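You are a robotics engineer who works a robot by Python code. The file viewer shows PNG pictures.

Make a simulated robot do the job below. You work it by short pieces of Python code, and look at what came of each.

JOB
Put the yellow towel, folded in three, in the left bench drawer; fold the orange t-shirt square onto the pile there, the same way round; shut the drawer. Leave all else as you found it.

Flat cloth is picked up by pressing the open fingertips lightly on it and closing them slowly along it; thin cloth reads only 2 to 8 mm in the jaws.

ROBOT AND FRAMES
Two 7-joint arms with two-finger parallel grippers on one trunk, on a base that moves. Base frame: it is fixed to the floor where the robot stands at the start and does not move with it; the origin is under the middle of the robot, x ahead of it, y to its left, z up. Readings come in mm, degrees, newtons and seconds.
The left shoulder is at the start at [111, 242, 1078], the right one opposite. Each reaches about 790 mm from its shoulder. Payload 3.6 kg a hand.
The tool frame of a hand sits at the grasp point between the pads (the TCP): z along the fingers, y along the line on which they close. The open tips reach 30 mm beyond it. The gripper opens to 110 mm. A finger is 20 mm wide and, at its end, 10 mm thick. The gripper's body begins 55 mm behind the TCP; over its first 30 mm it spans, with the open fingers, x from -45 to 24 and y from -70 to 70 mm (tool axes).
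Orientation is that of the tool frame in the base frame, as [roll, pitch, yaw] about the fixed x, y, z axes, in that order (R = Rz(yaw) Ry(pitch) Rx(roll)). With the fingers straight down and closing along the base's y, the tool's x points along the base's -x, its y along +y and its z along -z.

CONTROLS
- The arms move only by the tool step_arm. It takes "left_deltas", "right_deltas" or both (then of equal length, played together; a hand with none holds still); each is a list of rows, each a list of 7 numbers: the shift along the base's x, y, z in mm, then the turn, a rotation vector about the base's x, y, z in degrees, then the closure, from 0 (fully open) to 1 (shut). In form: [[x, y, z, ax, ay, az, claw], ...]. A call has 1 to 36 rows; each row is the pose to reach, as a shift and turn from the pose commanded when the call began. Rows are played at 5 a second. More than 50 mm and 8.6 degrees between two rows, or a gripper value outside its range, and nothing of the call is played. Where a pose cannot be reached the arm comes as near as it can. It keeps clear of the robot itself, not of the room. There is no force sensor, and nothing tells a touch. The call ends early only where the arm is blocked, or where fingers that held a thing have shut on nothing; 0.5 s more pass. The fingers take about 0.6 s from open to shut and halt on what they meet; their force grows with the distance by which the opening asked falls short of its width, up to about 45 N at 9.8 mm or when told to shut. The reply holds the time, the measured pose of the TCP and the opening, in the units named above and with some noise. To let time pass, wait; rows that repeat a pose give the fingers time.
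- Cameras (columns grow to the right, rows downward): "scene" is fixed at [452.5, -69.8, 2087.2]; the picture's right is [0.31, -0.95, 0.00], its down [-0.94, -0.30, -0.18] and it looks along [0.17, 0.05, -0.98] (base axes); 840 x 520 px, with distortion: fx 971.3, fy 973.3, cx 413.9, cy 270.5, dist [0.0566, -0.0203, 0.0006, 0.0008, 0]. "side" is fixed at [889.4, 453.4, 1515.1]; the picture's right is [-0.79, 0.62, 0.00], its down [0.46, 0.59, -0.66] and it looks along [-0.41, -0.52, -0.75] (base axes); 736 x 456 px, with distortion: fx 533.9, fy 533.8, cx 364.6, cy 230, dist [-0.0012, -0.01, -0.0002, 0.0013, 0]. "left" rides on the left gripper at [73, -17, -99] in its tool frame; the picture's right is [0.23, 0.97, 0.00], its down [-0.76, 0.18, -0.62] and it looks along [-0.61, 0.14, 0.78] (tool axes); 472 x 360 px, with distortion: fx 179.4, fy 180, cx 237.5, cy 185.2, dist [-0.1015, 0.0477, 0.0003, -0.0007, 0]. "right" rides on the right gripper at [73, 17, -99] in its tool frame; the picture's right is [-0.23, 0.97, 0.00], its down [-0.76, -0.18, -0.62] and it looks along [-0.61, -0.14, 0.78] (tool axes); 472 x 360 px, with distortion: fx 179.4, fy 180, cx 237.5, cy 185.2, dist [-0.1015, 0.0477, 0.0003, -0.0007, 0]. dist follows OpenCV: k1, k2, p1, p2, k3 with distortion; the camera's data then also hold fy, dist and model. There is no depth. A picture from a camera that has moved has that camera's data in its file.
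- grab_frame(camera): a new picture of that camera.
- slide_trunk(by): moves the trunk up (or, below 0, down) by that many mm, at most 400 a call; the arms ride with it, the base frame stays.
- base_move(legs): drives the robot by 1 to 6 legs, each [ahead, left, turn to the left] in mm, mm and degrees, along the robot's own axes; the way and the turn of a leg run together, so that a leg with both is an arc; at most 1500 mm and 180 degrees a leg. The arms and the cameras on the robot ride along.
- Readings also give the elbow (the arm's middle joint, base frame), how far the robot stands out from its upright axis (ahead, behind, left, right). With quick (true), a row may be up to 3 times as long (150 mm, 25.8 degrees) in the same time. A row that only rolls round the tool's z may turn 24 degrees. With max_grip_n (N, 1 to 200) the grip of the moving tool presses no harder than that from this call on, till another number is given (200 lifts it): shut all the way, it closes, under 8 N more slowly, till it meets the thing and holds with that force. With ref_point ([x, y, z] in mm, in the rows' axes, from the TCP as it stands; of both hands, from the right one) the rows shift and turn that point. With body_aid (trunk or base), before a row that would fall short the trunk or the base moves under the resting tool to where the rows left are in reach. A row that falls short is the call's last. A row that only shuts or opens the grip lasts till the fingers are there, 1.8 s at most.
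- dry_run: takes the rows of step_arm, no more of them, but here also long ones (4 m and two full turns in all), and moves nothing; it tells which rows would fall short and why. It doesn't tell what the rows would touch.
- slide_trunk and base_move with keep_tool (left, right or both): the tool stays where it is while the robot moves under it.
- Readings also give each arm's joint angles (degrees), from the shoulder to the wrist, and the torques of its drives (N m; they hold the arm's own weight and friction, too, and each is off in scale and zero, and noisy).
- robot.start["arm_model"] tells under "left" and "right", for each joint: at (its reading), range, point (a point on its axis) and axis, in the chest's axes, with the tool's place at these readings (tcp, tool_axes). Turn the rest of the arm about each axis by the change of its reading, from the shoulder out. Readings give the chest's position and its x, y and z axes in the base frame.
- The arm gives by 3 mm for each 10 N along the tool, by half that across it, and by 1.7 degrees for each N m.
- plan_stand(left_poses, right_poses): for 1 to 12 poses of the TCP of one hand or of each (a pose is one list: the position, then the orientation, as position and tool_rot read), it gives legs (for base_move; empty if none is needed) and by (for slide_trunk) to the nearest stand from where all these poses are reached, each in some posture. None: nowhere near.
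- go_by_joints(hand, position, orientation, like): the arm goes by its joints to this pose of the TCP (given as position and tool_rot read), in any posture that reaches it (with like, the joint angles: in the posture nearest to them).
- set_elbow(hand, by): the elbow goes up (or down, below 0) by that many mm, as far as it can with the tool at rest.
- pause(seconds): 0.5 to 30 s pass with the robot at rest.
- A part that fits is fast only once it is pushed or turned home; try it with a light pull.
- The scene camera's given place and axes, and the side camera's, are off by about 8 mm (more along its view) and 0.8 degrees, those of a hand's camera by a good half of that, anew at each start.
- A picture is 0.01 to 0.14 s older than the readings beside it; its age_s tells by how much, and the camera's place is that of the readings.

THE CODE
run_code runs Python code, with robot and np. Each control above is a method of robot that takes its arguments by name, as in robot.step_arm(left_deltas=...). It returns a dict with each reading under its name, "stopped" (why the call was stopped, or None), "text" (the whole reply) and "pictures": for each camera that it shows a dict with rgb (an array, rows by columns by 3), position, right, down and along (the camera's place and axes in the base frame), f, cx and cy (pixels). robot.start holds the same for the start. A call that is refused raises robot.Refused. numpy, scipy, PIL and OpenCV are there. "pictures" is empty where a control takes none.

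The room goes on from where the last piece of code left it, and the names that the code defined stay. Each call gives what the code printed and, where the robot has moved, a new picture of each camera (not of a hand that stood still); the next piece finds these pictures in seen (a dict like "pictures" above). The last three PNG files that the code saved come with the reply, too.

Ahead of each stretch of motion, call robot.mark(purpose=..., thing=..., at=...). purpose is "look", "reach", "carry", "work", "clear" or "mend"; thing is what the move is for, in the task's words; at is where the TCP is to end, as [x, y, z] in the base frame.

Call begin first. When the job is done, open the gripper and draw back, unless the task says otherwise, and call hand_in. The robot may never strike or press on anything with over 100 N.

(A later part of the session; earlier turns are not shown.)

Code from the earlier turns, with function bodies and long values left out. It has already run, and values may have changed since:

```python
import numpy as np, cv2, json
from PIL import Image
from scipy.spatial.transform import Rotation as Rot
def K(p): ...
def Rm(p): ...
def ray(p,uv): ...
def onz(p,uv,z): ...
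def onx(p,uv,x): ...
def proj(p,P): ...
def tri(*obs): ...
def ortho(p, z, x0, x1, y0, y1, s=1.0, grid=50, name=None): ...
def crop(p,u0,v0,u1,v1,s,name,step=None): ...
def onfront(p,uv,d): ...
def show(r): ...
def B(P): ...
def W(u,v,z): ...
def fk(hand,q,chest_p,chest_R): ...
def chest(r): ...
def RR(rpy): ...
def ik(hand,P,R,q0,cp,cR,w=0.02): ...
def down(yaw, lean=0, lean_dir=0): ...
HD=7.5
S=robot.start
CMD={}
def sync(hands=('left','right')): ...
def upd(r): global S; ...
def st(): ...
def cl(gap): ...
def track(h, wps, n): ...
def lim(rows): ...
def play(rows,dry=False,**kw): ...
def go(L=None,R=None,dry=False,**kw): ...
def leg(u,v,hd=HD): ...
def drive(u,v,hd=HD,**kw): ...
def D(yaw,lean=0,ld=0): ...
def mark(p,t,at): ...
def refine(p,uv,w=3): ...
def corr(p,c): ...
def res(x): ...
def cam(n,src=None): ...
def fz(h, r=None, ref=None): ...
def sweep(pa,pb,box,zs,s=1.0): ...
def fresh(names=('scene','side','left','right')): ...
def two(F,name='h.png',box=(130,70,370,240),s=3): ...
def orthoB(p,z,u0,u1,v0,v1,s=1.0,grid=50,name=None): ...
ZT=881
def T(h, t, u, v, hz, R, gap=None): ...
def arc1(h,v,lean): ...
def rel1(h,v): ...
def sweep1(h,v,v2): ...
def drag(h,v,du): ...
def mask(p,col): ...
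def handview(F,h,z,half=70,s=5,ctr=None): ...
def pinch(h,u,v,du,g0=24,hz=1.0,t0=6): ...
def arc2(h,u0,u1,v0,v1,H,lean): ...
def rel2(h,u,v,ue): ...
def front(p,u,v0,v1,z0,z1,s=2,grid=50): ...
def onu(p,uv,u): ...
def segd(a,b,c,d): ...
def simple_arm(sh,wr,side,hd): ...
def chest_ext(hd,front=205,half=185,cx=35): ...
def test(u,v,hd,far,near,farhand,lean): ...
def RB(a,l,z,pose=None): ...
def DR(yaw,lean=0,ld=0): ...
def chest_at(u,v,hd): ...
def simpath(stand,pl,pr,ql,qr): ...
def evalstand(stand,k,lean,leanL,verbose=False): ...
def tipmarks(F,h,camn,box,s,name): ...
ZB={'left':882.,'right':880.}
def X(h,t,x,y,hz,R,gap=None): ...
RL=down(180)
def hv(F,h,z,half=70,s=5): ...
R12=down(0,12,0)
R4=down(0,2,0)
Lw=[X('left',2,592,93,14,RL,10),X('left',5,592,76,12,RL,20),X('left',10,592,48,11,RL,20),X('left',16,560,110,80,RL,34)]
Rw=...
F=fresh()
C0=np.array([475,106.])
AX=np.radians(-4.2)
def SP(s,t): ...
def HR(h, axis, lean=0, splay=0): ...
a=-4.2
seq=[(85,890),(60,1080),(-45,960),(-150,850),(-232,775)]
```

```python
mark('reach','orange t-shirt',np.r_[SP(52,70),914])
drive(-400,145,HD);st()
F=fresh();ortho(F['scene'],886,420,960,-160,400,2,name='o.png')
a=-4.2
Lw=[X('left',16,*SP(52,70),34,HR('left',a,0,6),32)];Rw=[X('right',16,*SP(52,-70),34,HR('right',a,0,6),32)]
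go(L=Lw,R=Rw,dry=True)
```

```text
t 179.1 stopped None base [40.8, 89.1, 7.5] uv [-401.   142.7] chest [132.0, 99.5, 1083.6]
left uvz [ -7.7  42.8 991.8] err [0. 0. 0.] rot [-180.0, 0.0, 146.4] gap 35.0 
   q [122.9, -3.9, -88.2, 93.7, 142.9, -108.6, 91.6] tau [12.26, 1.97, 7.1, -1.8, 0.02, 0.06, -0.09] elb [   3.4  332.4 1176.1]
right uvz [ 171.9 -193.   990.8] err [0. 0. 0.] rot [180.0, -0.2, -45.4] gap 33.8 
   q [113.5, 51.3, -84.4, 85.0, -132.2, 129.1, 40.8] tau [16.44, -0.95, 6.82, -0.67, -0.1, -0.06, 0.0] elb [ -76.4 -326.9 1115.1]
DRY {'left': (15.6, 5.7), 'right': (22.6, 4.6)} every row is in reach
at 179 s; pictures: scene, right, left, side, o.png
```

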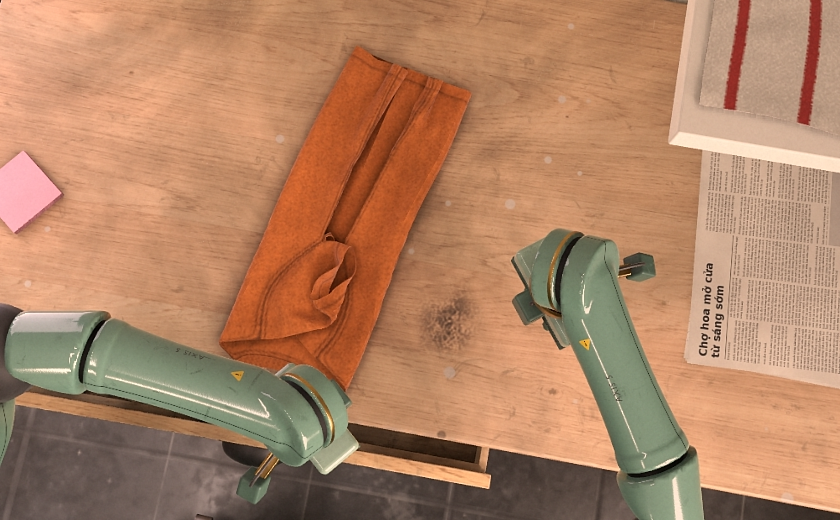

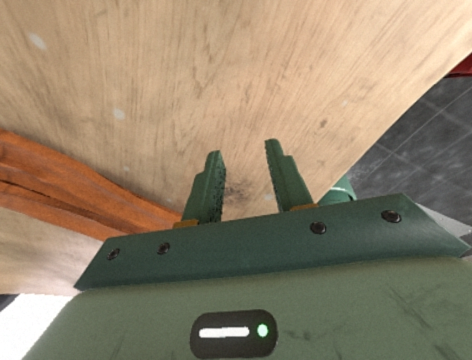

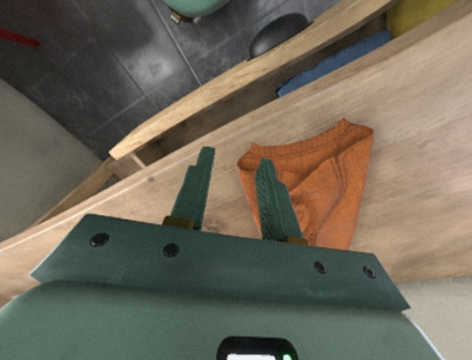

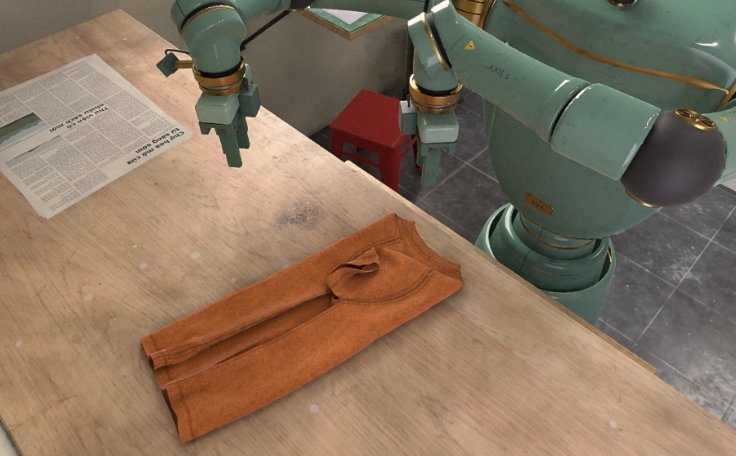

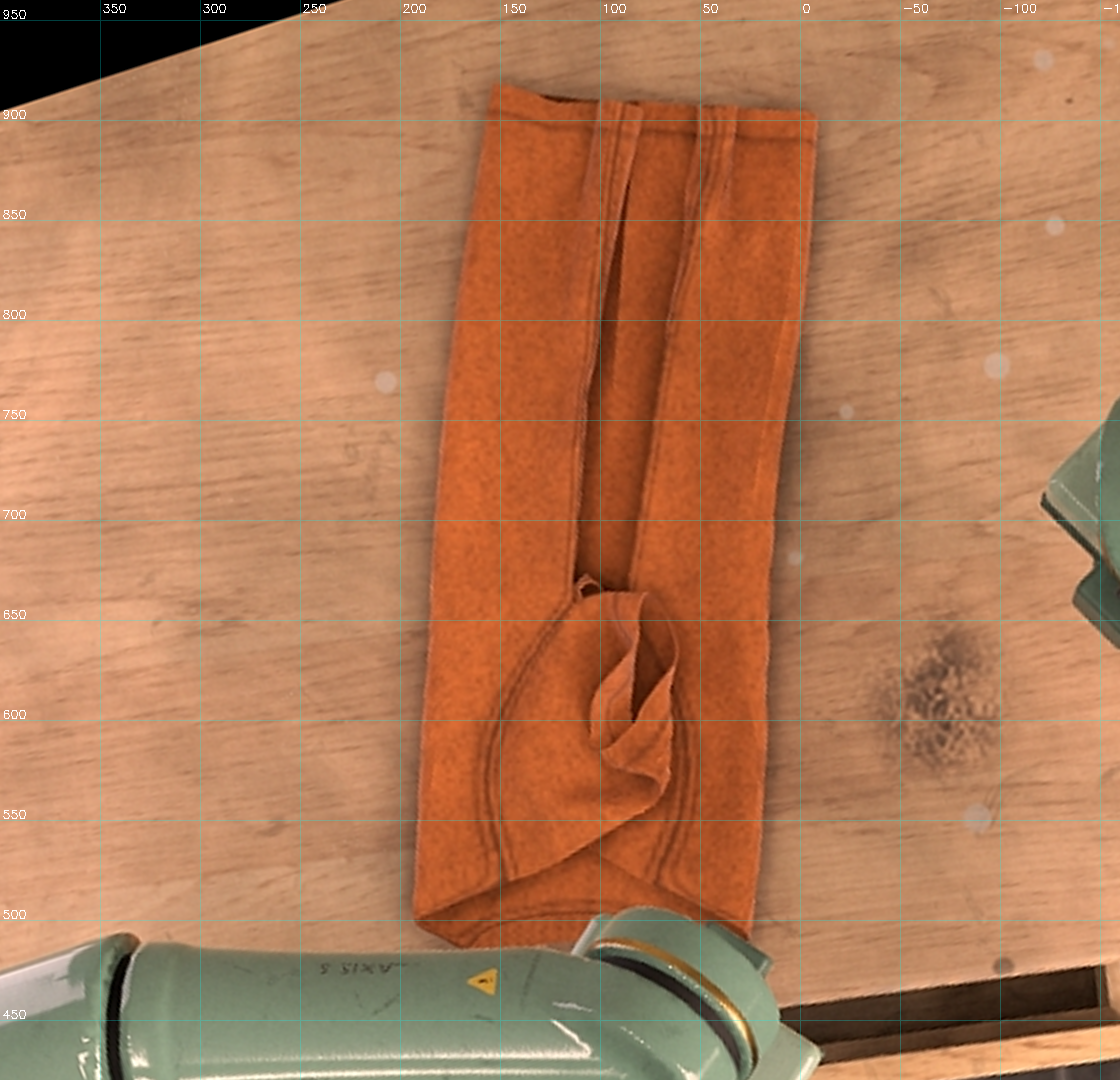

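```python
a=-3.5;HL,HRr=HR('left',a,0,5),HR('right',a,0,5)
go(L=[X('left',16,531,176,30,HL,32)],R=[X('right',16,523,38,30,HRr,32)]);st()
F=fresh();Image.fromarray(np.hstack([hv(F,h,ZB[h]+4) for h in('left','right')])).save('h.png')
```

```text
t 182.8 stopped None base [41.0, 88.8, 7.5] uv [-400.9  142.3] chest [132.5, 99.1, 1083.0]
left uvz [ 97.1 166.8 942.1] err [ 0.3 -0.6  0.2] rot [-179.7, 4.9, 86.7] gap 32.0 
   q [99.1, 17.4, -73.1, 96.9, 133.1, -126.4, 22.7] tau [14.84, 0.47, 7.06, 0.54, 0.06, 0.1, -0.14] elb [  15.7  448.6 1056. ]
right uvz [ 70.2  26.2 939.7] err [ 0.4 -0.3 -0.2] rot [-179.9, 5.2, -93.4] gap 33.8 
   q [93.9, 33.6, -67.2, 113.9, -139.0, 130.4, 131.8] tau [14.86, 1.39, 6.73, 0.36, 0.02, -0.09, -0.07] elb [ -19.  -251.6 1036.9]
at 183 s; pictures: scene, right, left, side, h.png
```

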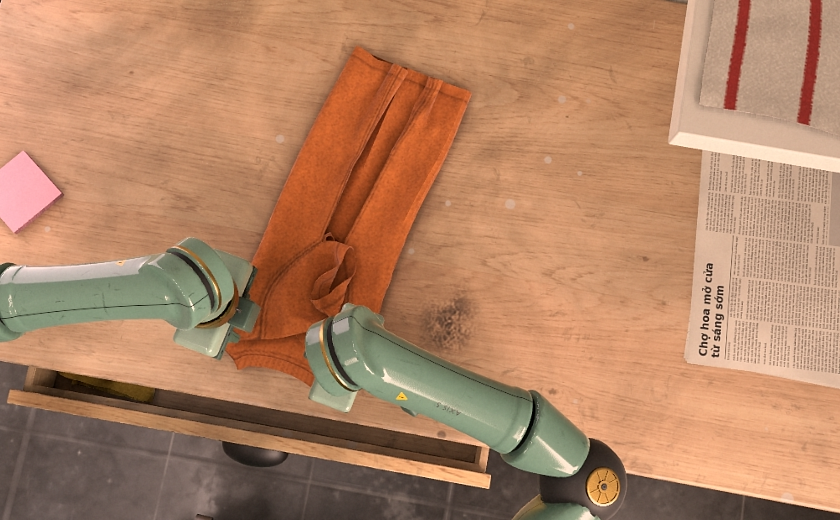

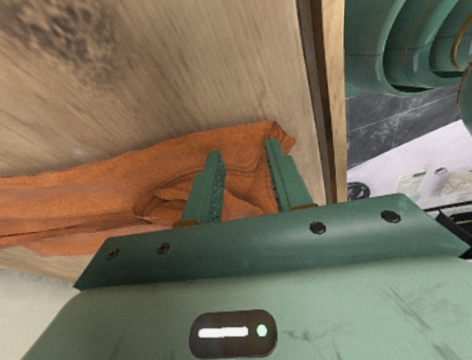

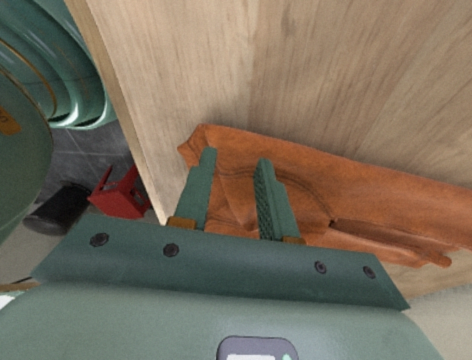

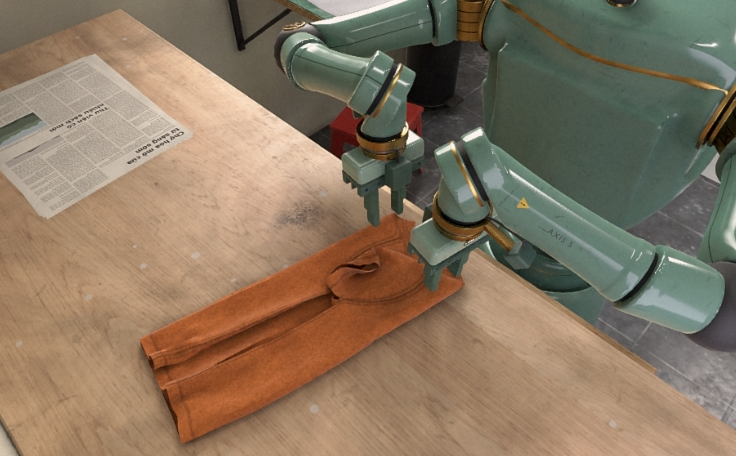

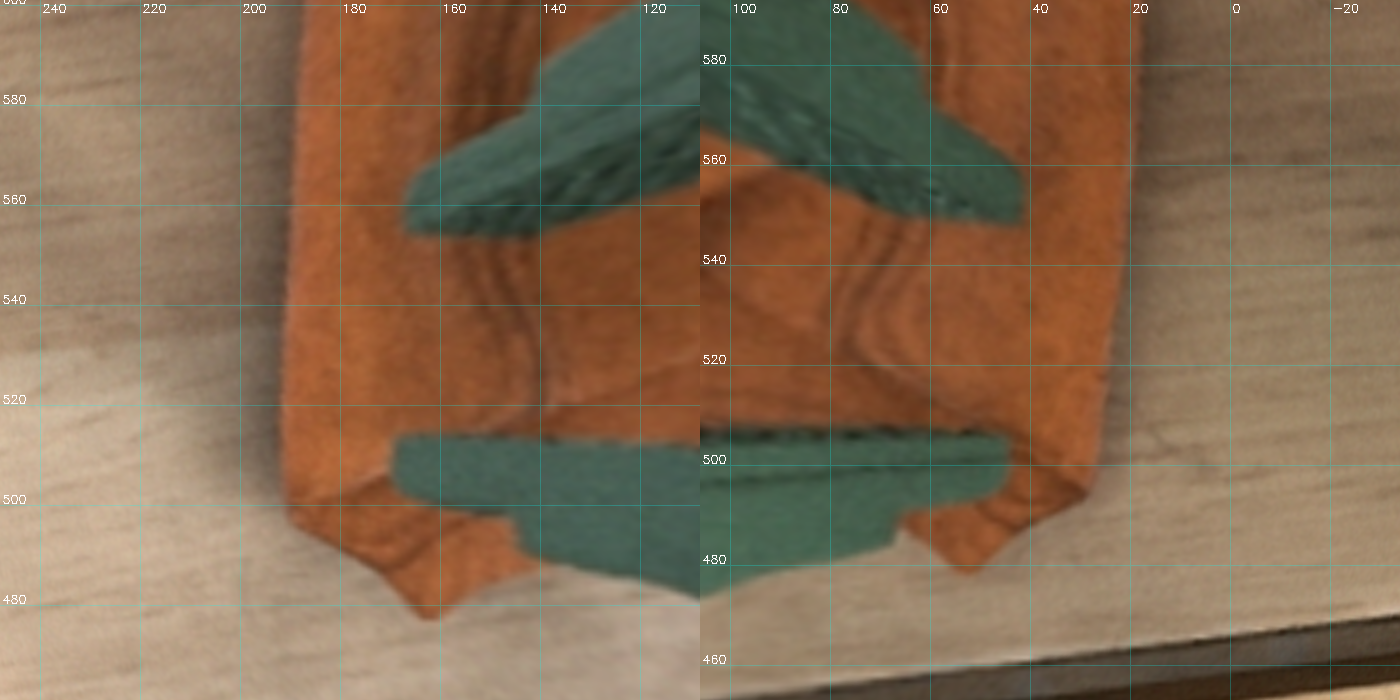

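```python
go(L=[X('left',5,531,176,1.5,HL)],R=[X('right',5,529,39,1.5,HRr,32)])
print([(np.array(S[h+'_position'])-CMD[h][0]).round(1) for h in('left','right')])
go(L=[X('left',7,539,175.5,1.5,HL,0),X('left',8,539,175.5,1.5,HL,0)],R=[X('right',7,537,38.5,1.5,HRr,0),X('right',8,537,38.5,1.5,HRr,0)]);st()
F=fresh();two(F,box=(160,70,320,200),s=4);ortho(F['scene'],886,420,960,-160,400,2,name='o.png');
```

```text
[array([-0.4, -0.6,  3.7]), array([ 0.2, -0.4,  2. ])]
t 196.3 stopped None base [41.0, 88.8, 7.5] uv [-400.9  142.3] chest [130.9, 99.0, 1083.9]
left uvz [103.7 165.7 916.5] err [-1.  -0.3  3.1] rot [-180.0, 4.9, 86.3] gap 1.9 
   q [94.2, 16.7, -71.9, 95.8, 128.0, -126.6, 20.4] tau [12.71, 0.31, 5.2, 0.18, -0.29, -0.24, -0.14] elb [  13.2  445.2 1032. ]
right uvz [ 82.9  25.2 913.4] err [-0.9 -0.1  2. ] rot [-179.9, 5.0, -93.4] gap 5.9 
   q [90.9, 33.4, -68.8, 111.3, -140.9, 126.9, 130.7] tau [13.62, 1.58, 5.38, 0.08, -0.39, -0.23, -0.03] elb [ -21.  -250.3 1023. ]
at 196 s; pictures: scene, right, left, side, h.png, o.png
```

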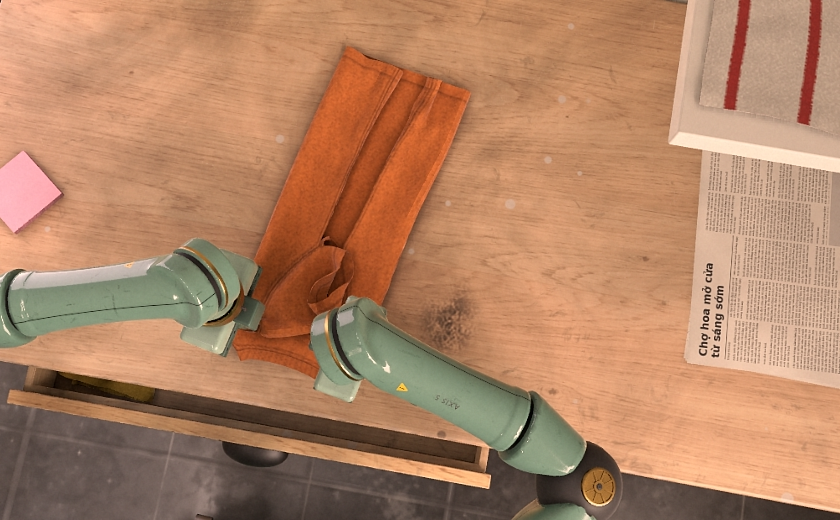

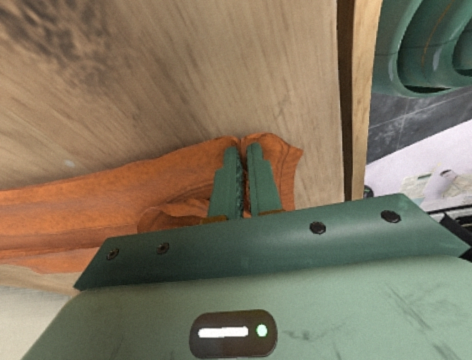

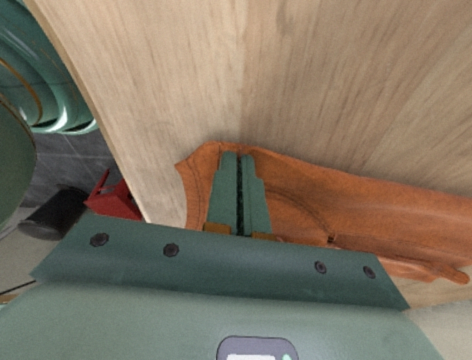

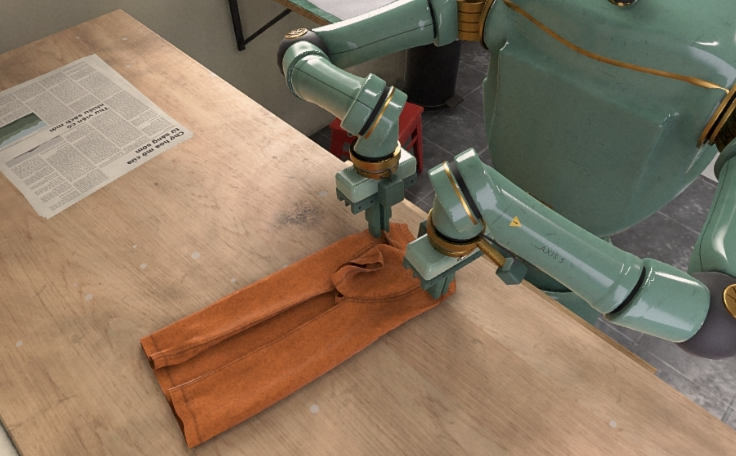

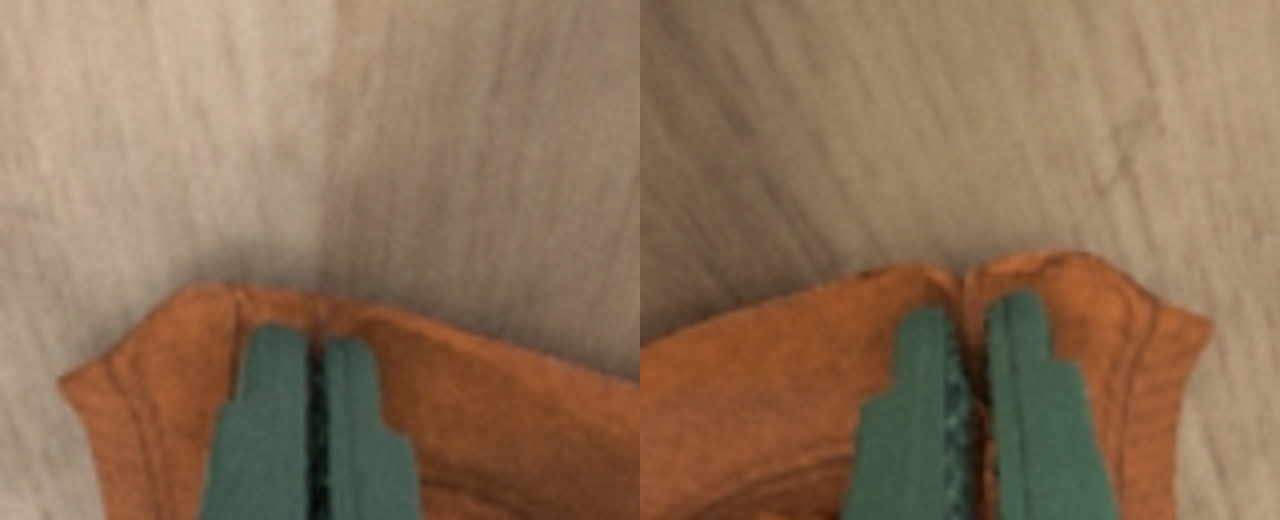

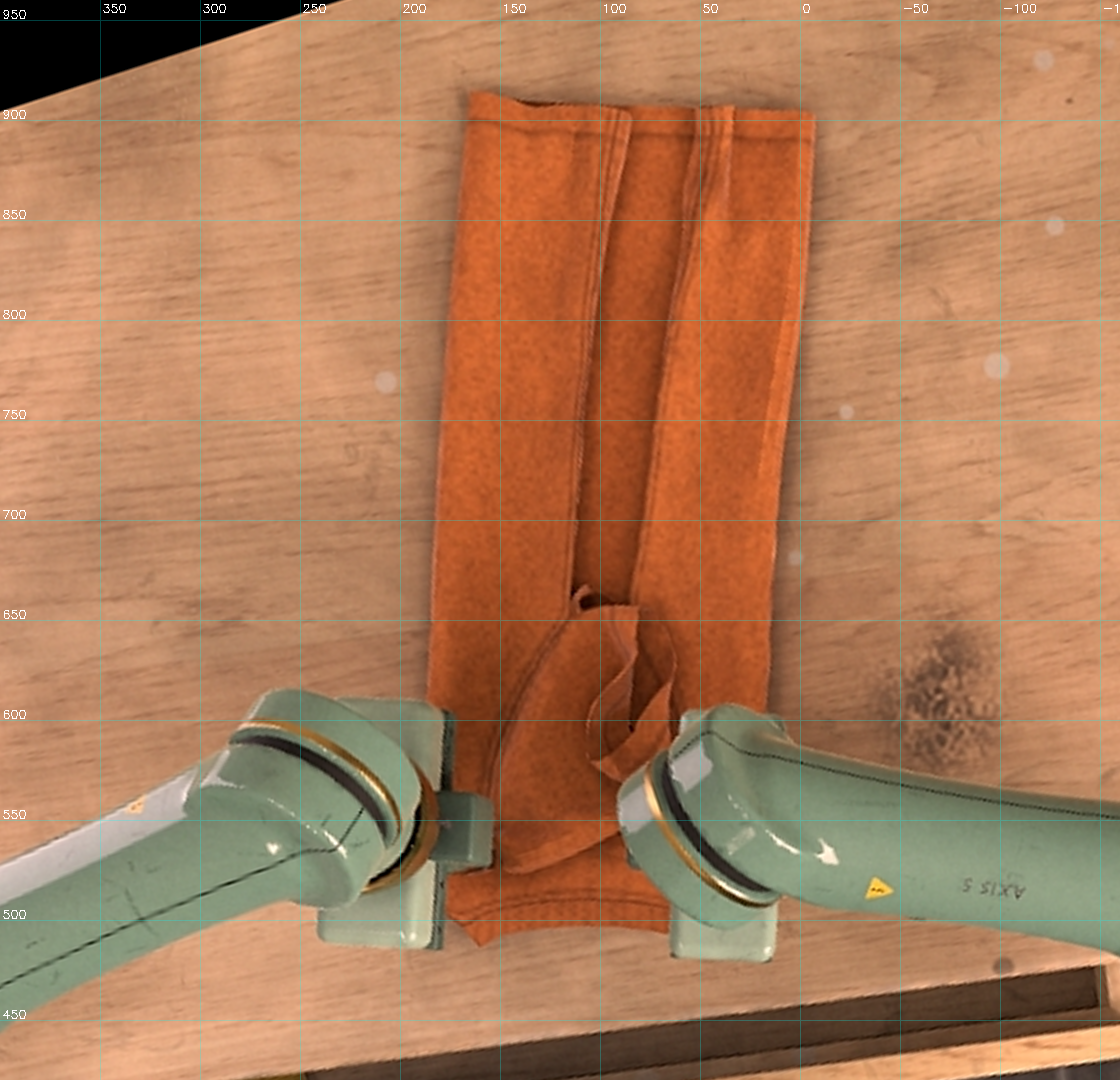

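```python
mark('work','orange t-shirt',[650,168,930])
def both(ws,a=-4.5,y0=107,x0=538,half=68.5,gap=None):
    L=[];R=[]
    for t,x,hz,lean in ws:
        c=np.array([x,y0+(x-x0)*np.tan(np.radians(a))]);n=np.array([-np.sin(np.radians(a)),np.cos(np.radians(a))])
        L.append(X('left',t,*(c+half*n),hz,HR('left',a,lean,5),gap));R.append(X('right',t,*(c-half*n),hz,HR('right',a,lean,5),gap))
    return dict(L=L,R=R)
go(**both([(5,528,48,0),(11,475,108,0),(18,408,132,0)]));st()
F=fresh();two(F,box=(130,50,400,240),s=3);ortho(F['scene'],886,380,920,-160,400,2,name='o.png');crop(F['side'],220,100,560,400,3.5,'s.png')
```

```text
t 200.6 stopped None base [41.0, 88.8, 7.5] uv [-400.9  142.3] chest [132.3, 99.0, 1083.6]
left uvz [ -17.9  192.1 1044.1] err [ 0.6 -0.   0.2] rot [-179.9, 5.2, 85.7] gap 1.9 
   q [117.3, 24.6, -72.1, 117.9, 154.7, -123.2, 39.0] tau [12.03, 0.0, 6.44, -1.71, 0.07, 0.09, -0.14] elb [  -3.4  486.6 1152. ]
right uvz [ -47.1   52.4 1041.5] err [ 1.1 -0.5 -0.4] rot [179.9, 5.2, -94.6] gap 5.8 
   q [104.3, 25.3, -55.6, 128.2, -129.1, 146.3, 150.2] tau [12.86, 1.04, 5.45, -2.23, -0.04, -0.08, -0.06] elb [   1.3 -213.  1092.9]
at 201 s; pictures: scene, right, left, side, h.png, o.png, s.png
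```

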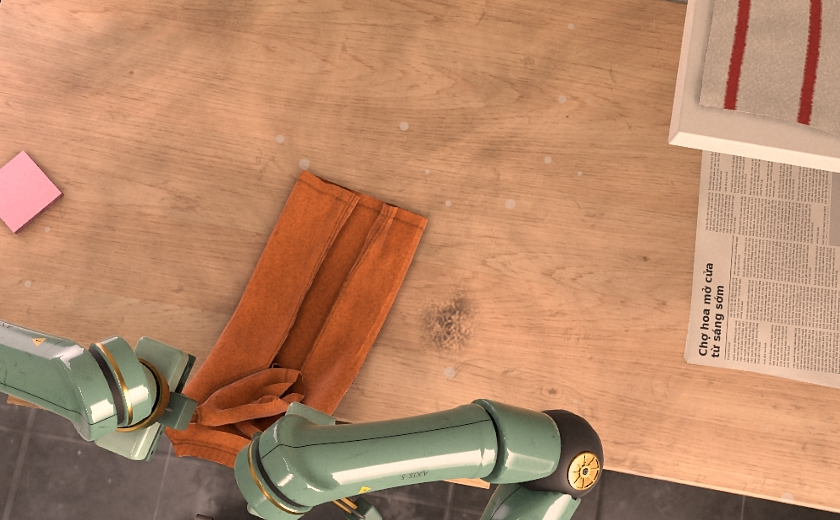

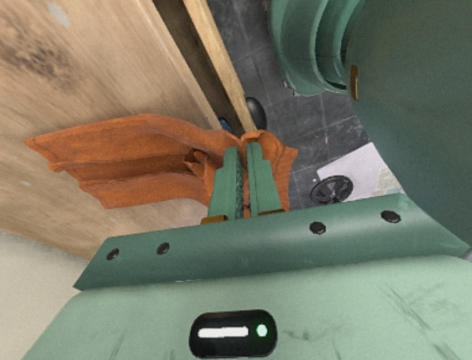

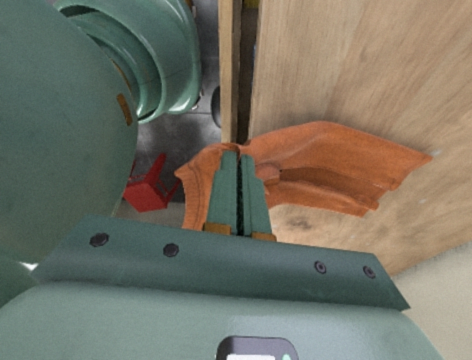

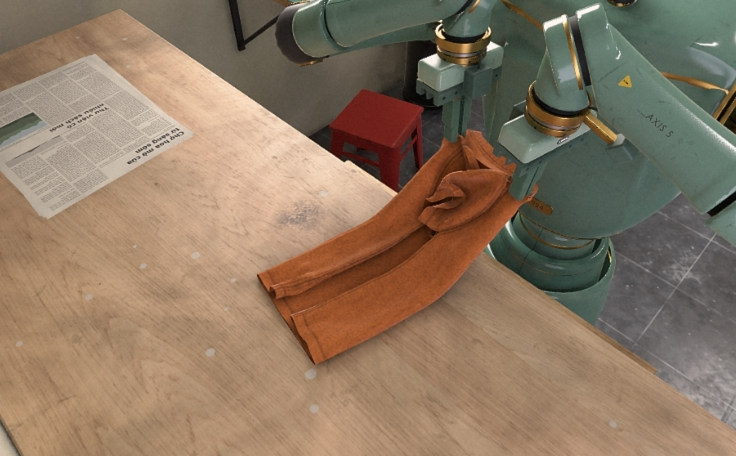

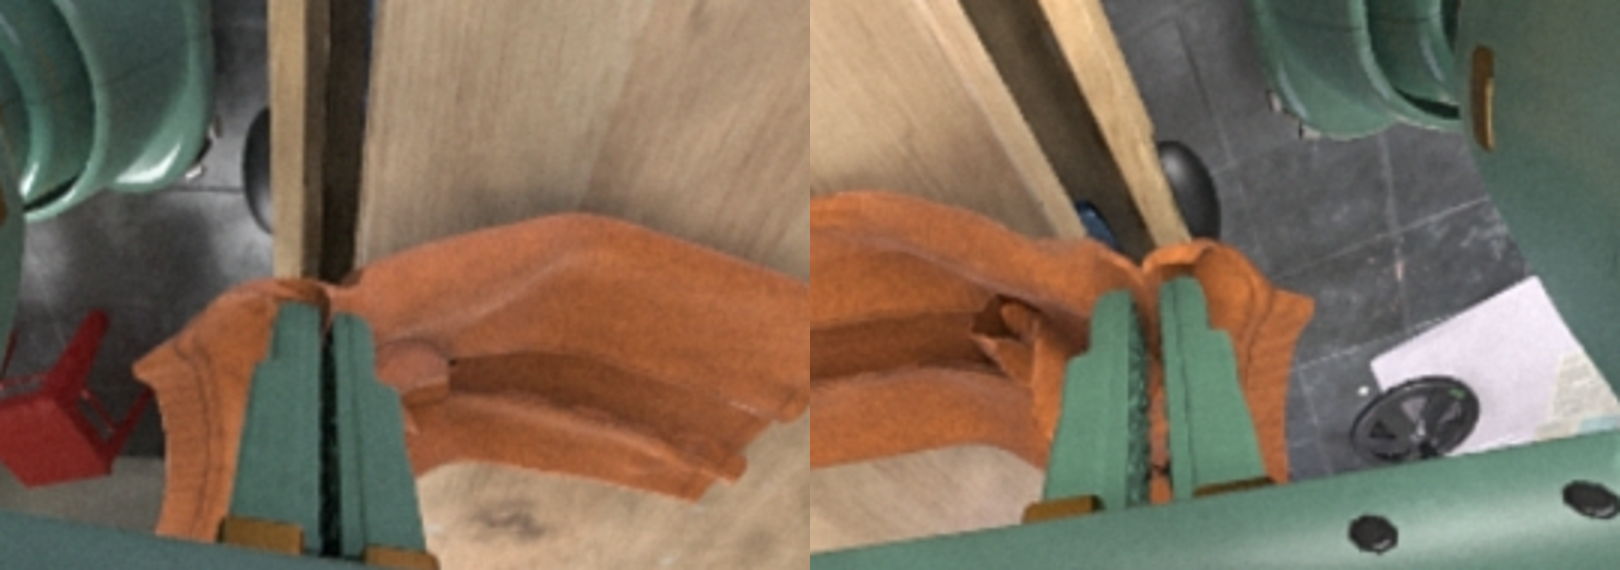

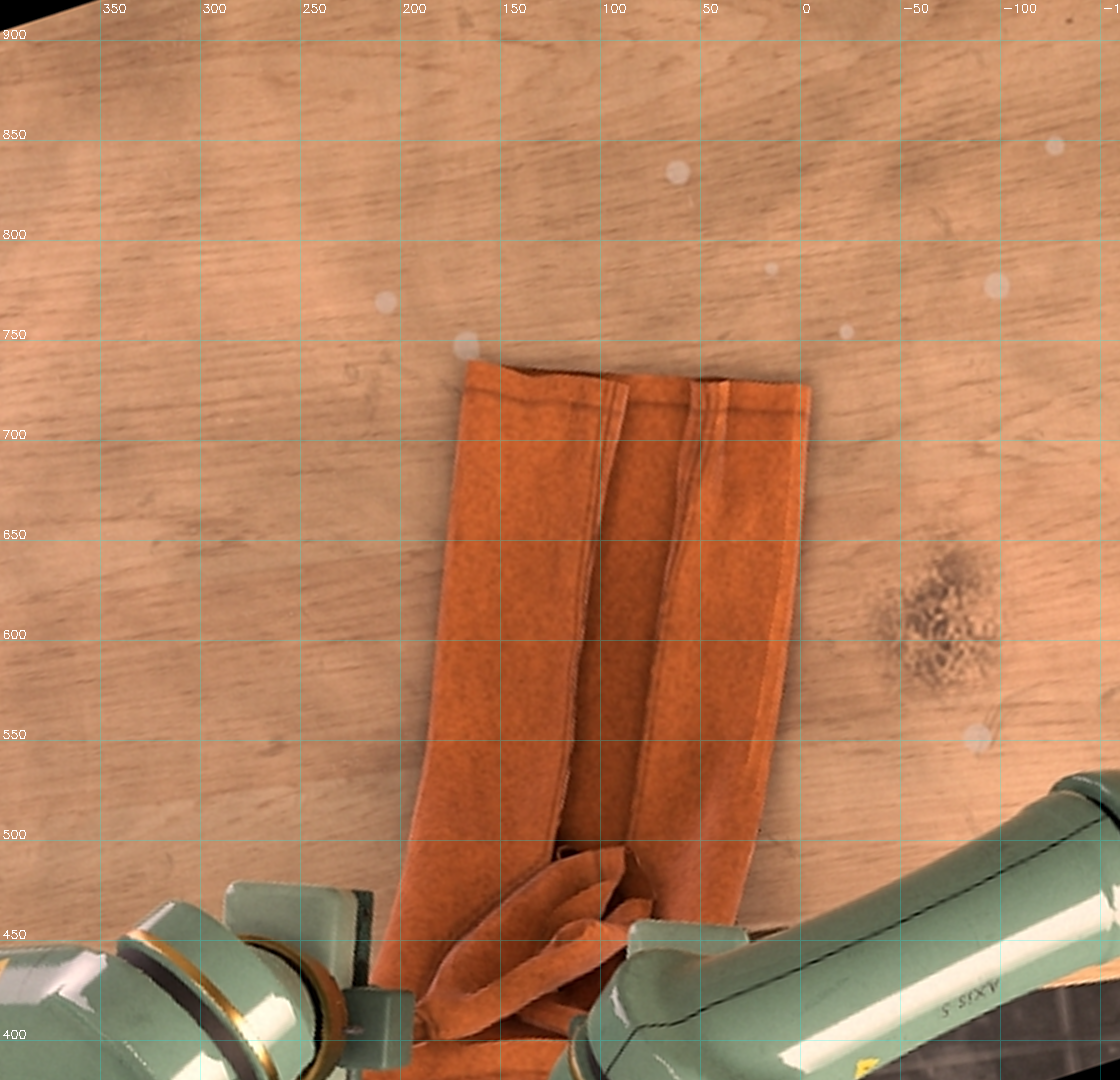

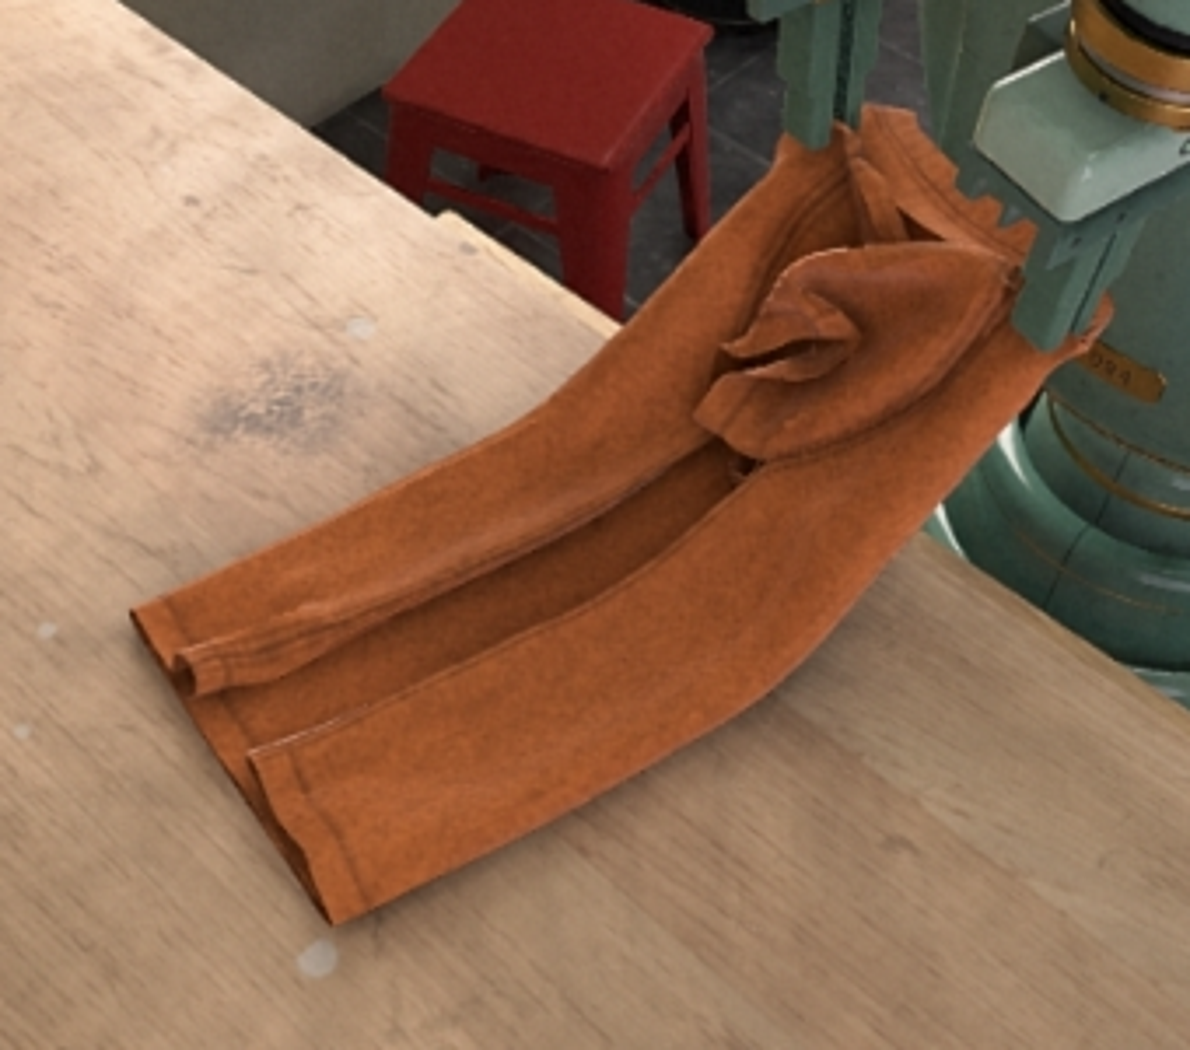

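```python
F=fresh()
st()
from PIL import Image
Image.fromarray(F['scene']['rgb']).save('sc.png')
Image.fromarray(F['side']['rgb']).save('sd.png')
two(F)
```

```text
t 200.6 stopped None base [41.0, 88.8, 7.5] uv [-400.9  142.3] chest [132.3, 99.0, 1083.6]
left uvz [ -17.9  192.1 1044.1] err [ 0.6 -0.   0.2] rot [-179.9, 5.2, 85.7] gap 1.9 
   q [117.3, 24.6, -72.1, 117.9, 154.7, -123.2, 39.0] tau [12.03, 0.0, 6.44, -1.71, 0.07, 0.09, -0.14] elb [  -3.4  486.6 1152. ]
right uvz [ -47.1   52.4 1041.5] err [ 1.1 -0.5 -0.4] rot [179.9, 5.2, -94.6] gap 5.8 
   q [104.3, 25.3, -55.6, 128.2, -129.1, 146.3, 150.2] tau [12.86, 1.04, 5.45, -2.23, -0.04, -0.08, -0.06] elb [   1.3 -213.  1092.9]
at 201 s; pictures: sc.png, sd.png, h.png
```

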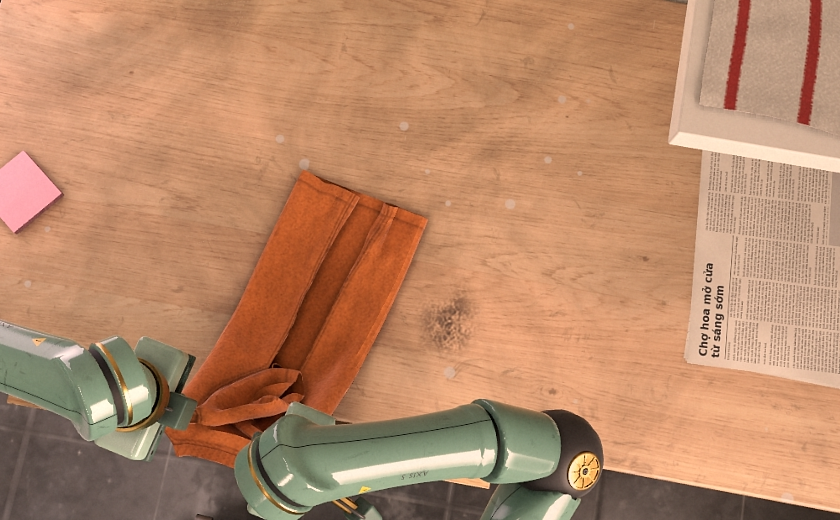

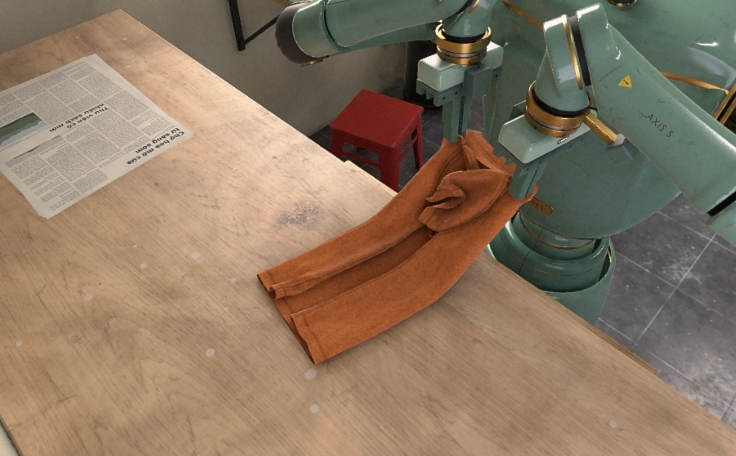

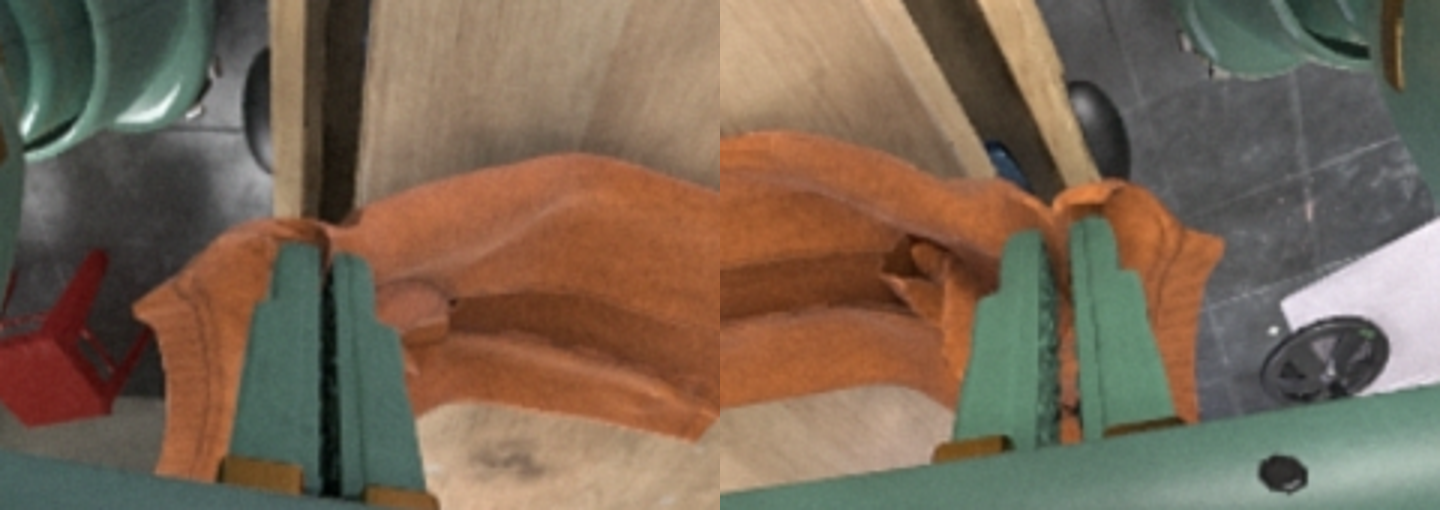

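```python
def both2(ws,a=-4.5,half=68.5,gap=None):
    L=[];R=[]
    for t,x,hz,lean,y0 in ws:
        d=both([(t,x,hz,lean)],a=a,y0=y0,half=half,gap=gap);L+=d['L'];R+=d['R']
    return dict(L=L,R=R)
arc=both2([(4,455,156,0,104),(8,520,157,0,100),(12,580,127,0,98),(16,632,80,0,97),(19,662,44,0,97),(22,674,26,0,97)])
print(go(**arc,dry=True))
mark('work','orange t-shirt',[674,86,ZT+56])
go(**arc)
st()
F=fresh()
ortho(F['scene'],ZT+5,430,800,-80,260,s=2,name='sc.png')
Image.fromarray(F['side']['rgb']).save('sd.png')
two(F,box=(60,20,420,300),s=2)
```

```text
DRY {'left': (18.0, 0.0), 'right': (18.0, 0.0)} every row is in reach
False
t 205.7 stopped None base [41.0, 88.8, 7.5] uv [-400.9  142.3] chest [132.1, 99.1, 1083.7]
left uvz [241.4 126.2 937.5] err [ 0.3 -0.6 -0.4] rot [-180.0, 4.8, 85.6] gap 1.9 
   q [101.8, -8.2, -64.8, 36.9, 115.2, -124.7, -15.4] tau [17.73, 0.26, 3.53, 2.05, -0.06, 0.01, -0.2] elb [  14.5  311.8 1076. ]
right uvz [211.9 -12.6 936. ] err [ 0.3 -0.2  0.1] rot [-180.0, 4.9, -94.5] gap 5.8 
   q [102.2, 27.6, -76.8, 76.9, -133.2, 119.6, 110.2] tau [18.28, 0.58, 6.6, 0.63, -0.21, -0.17, 0.02] elb [-7.0000e-01 -2.2080e+02  1.0731e+03]
at 206 s; pictures: scene, right, left, side, sc.png, sd.png, h.png
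```

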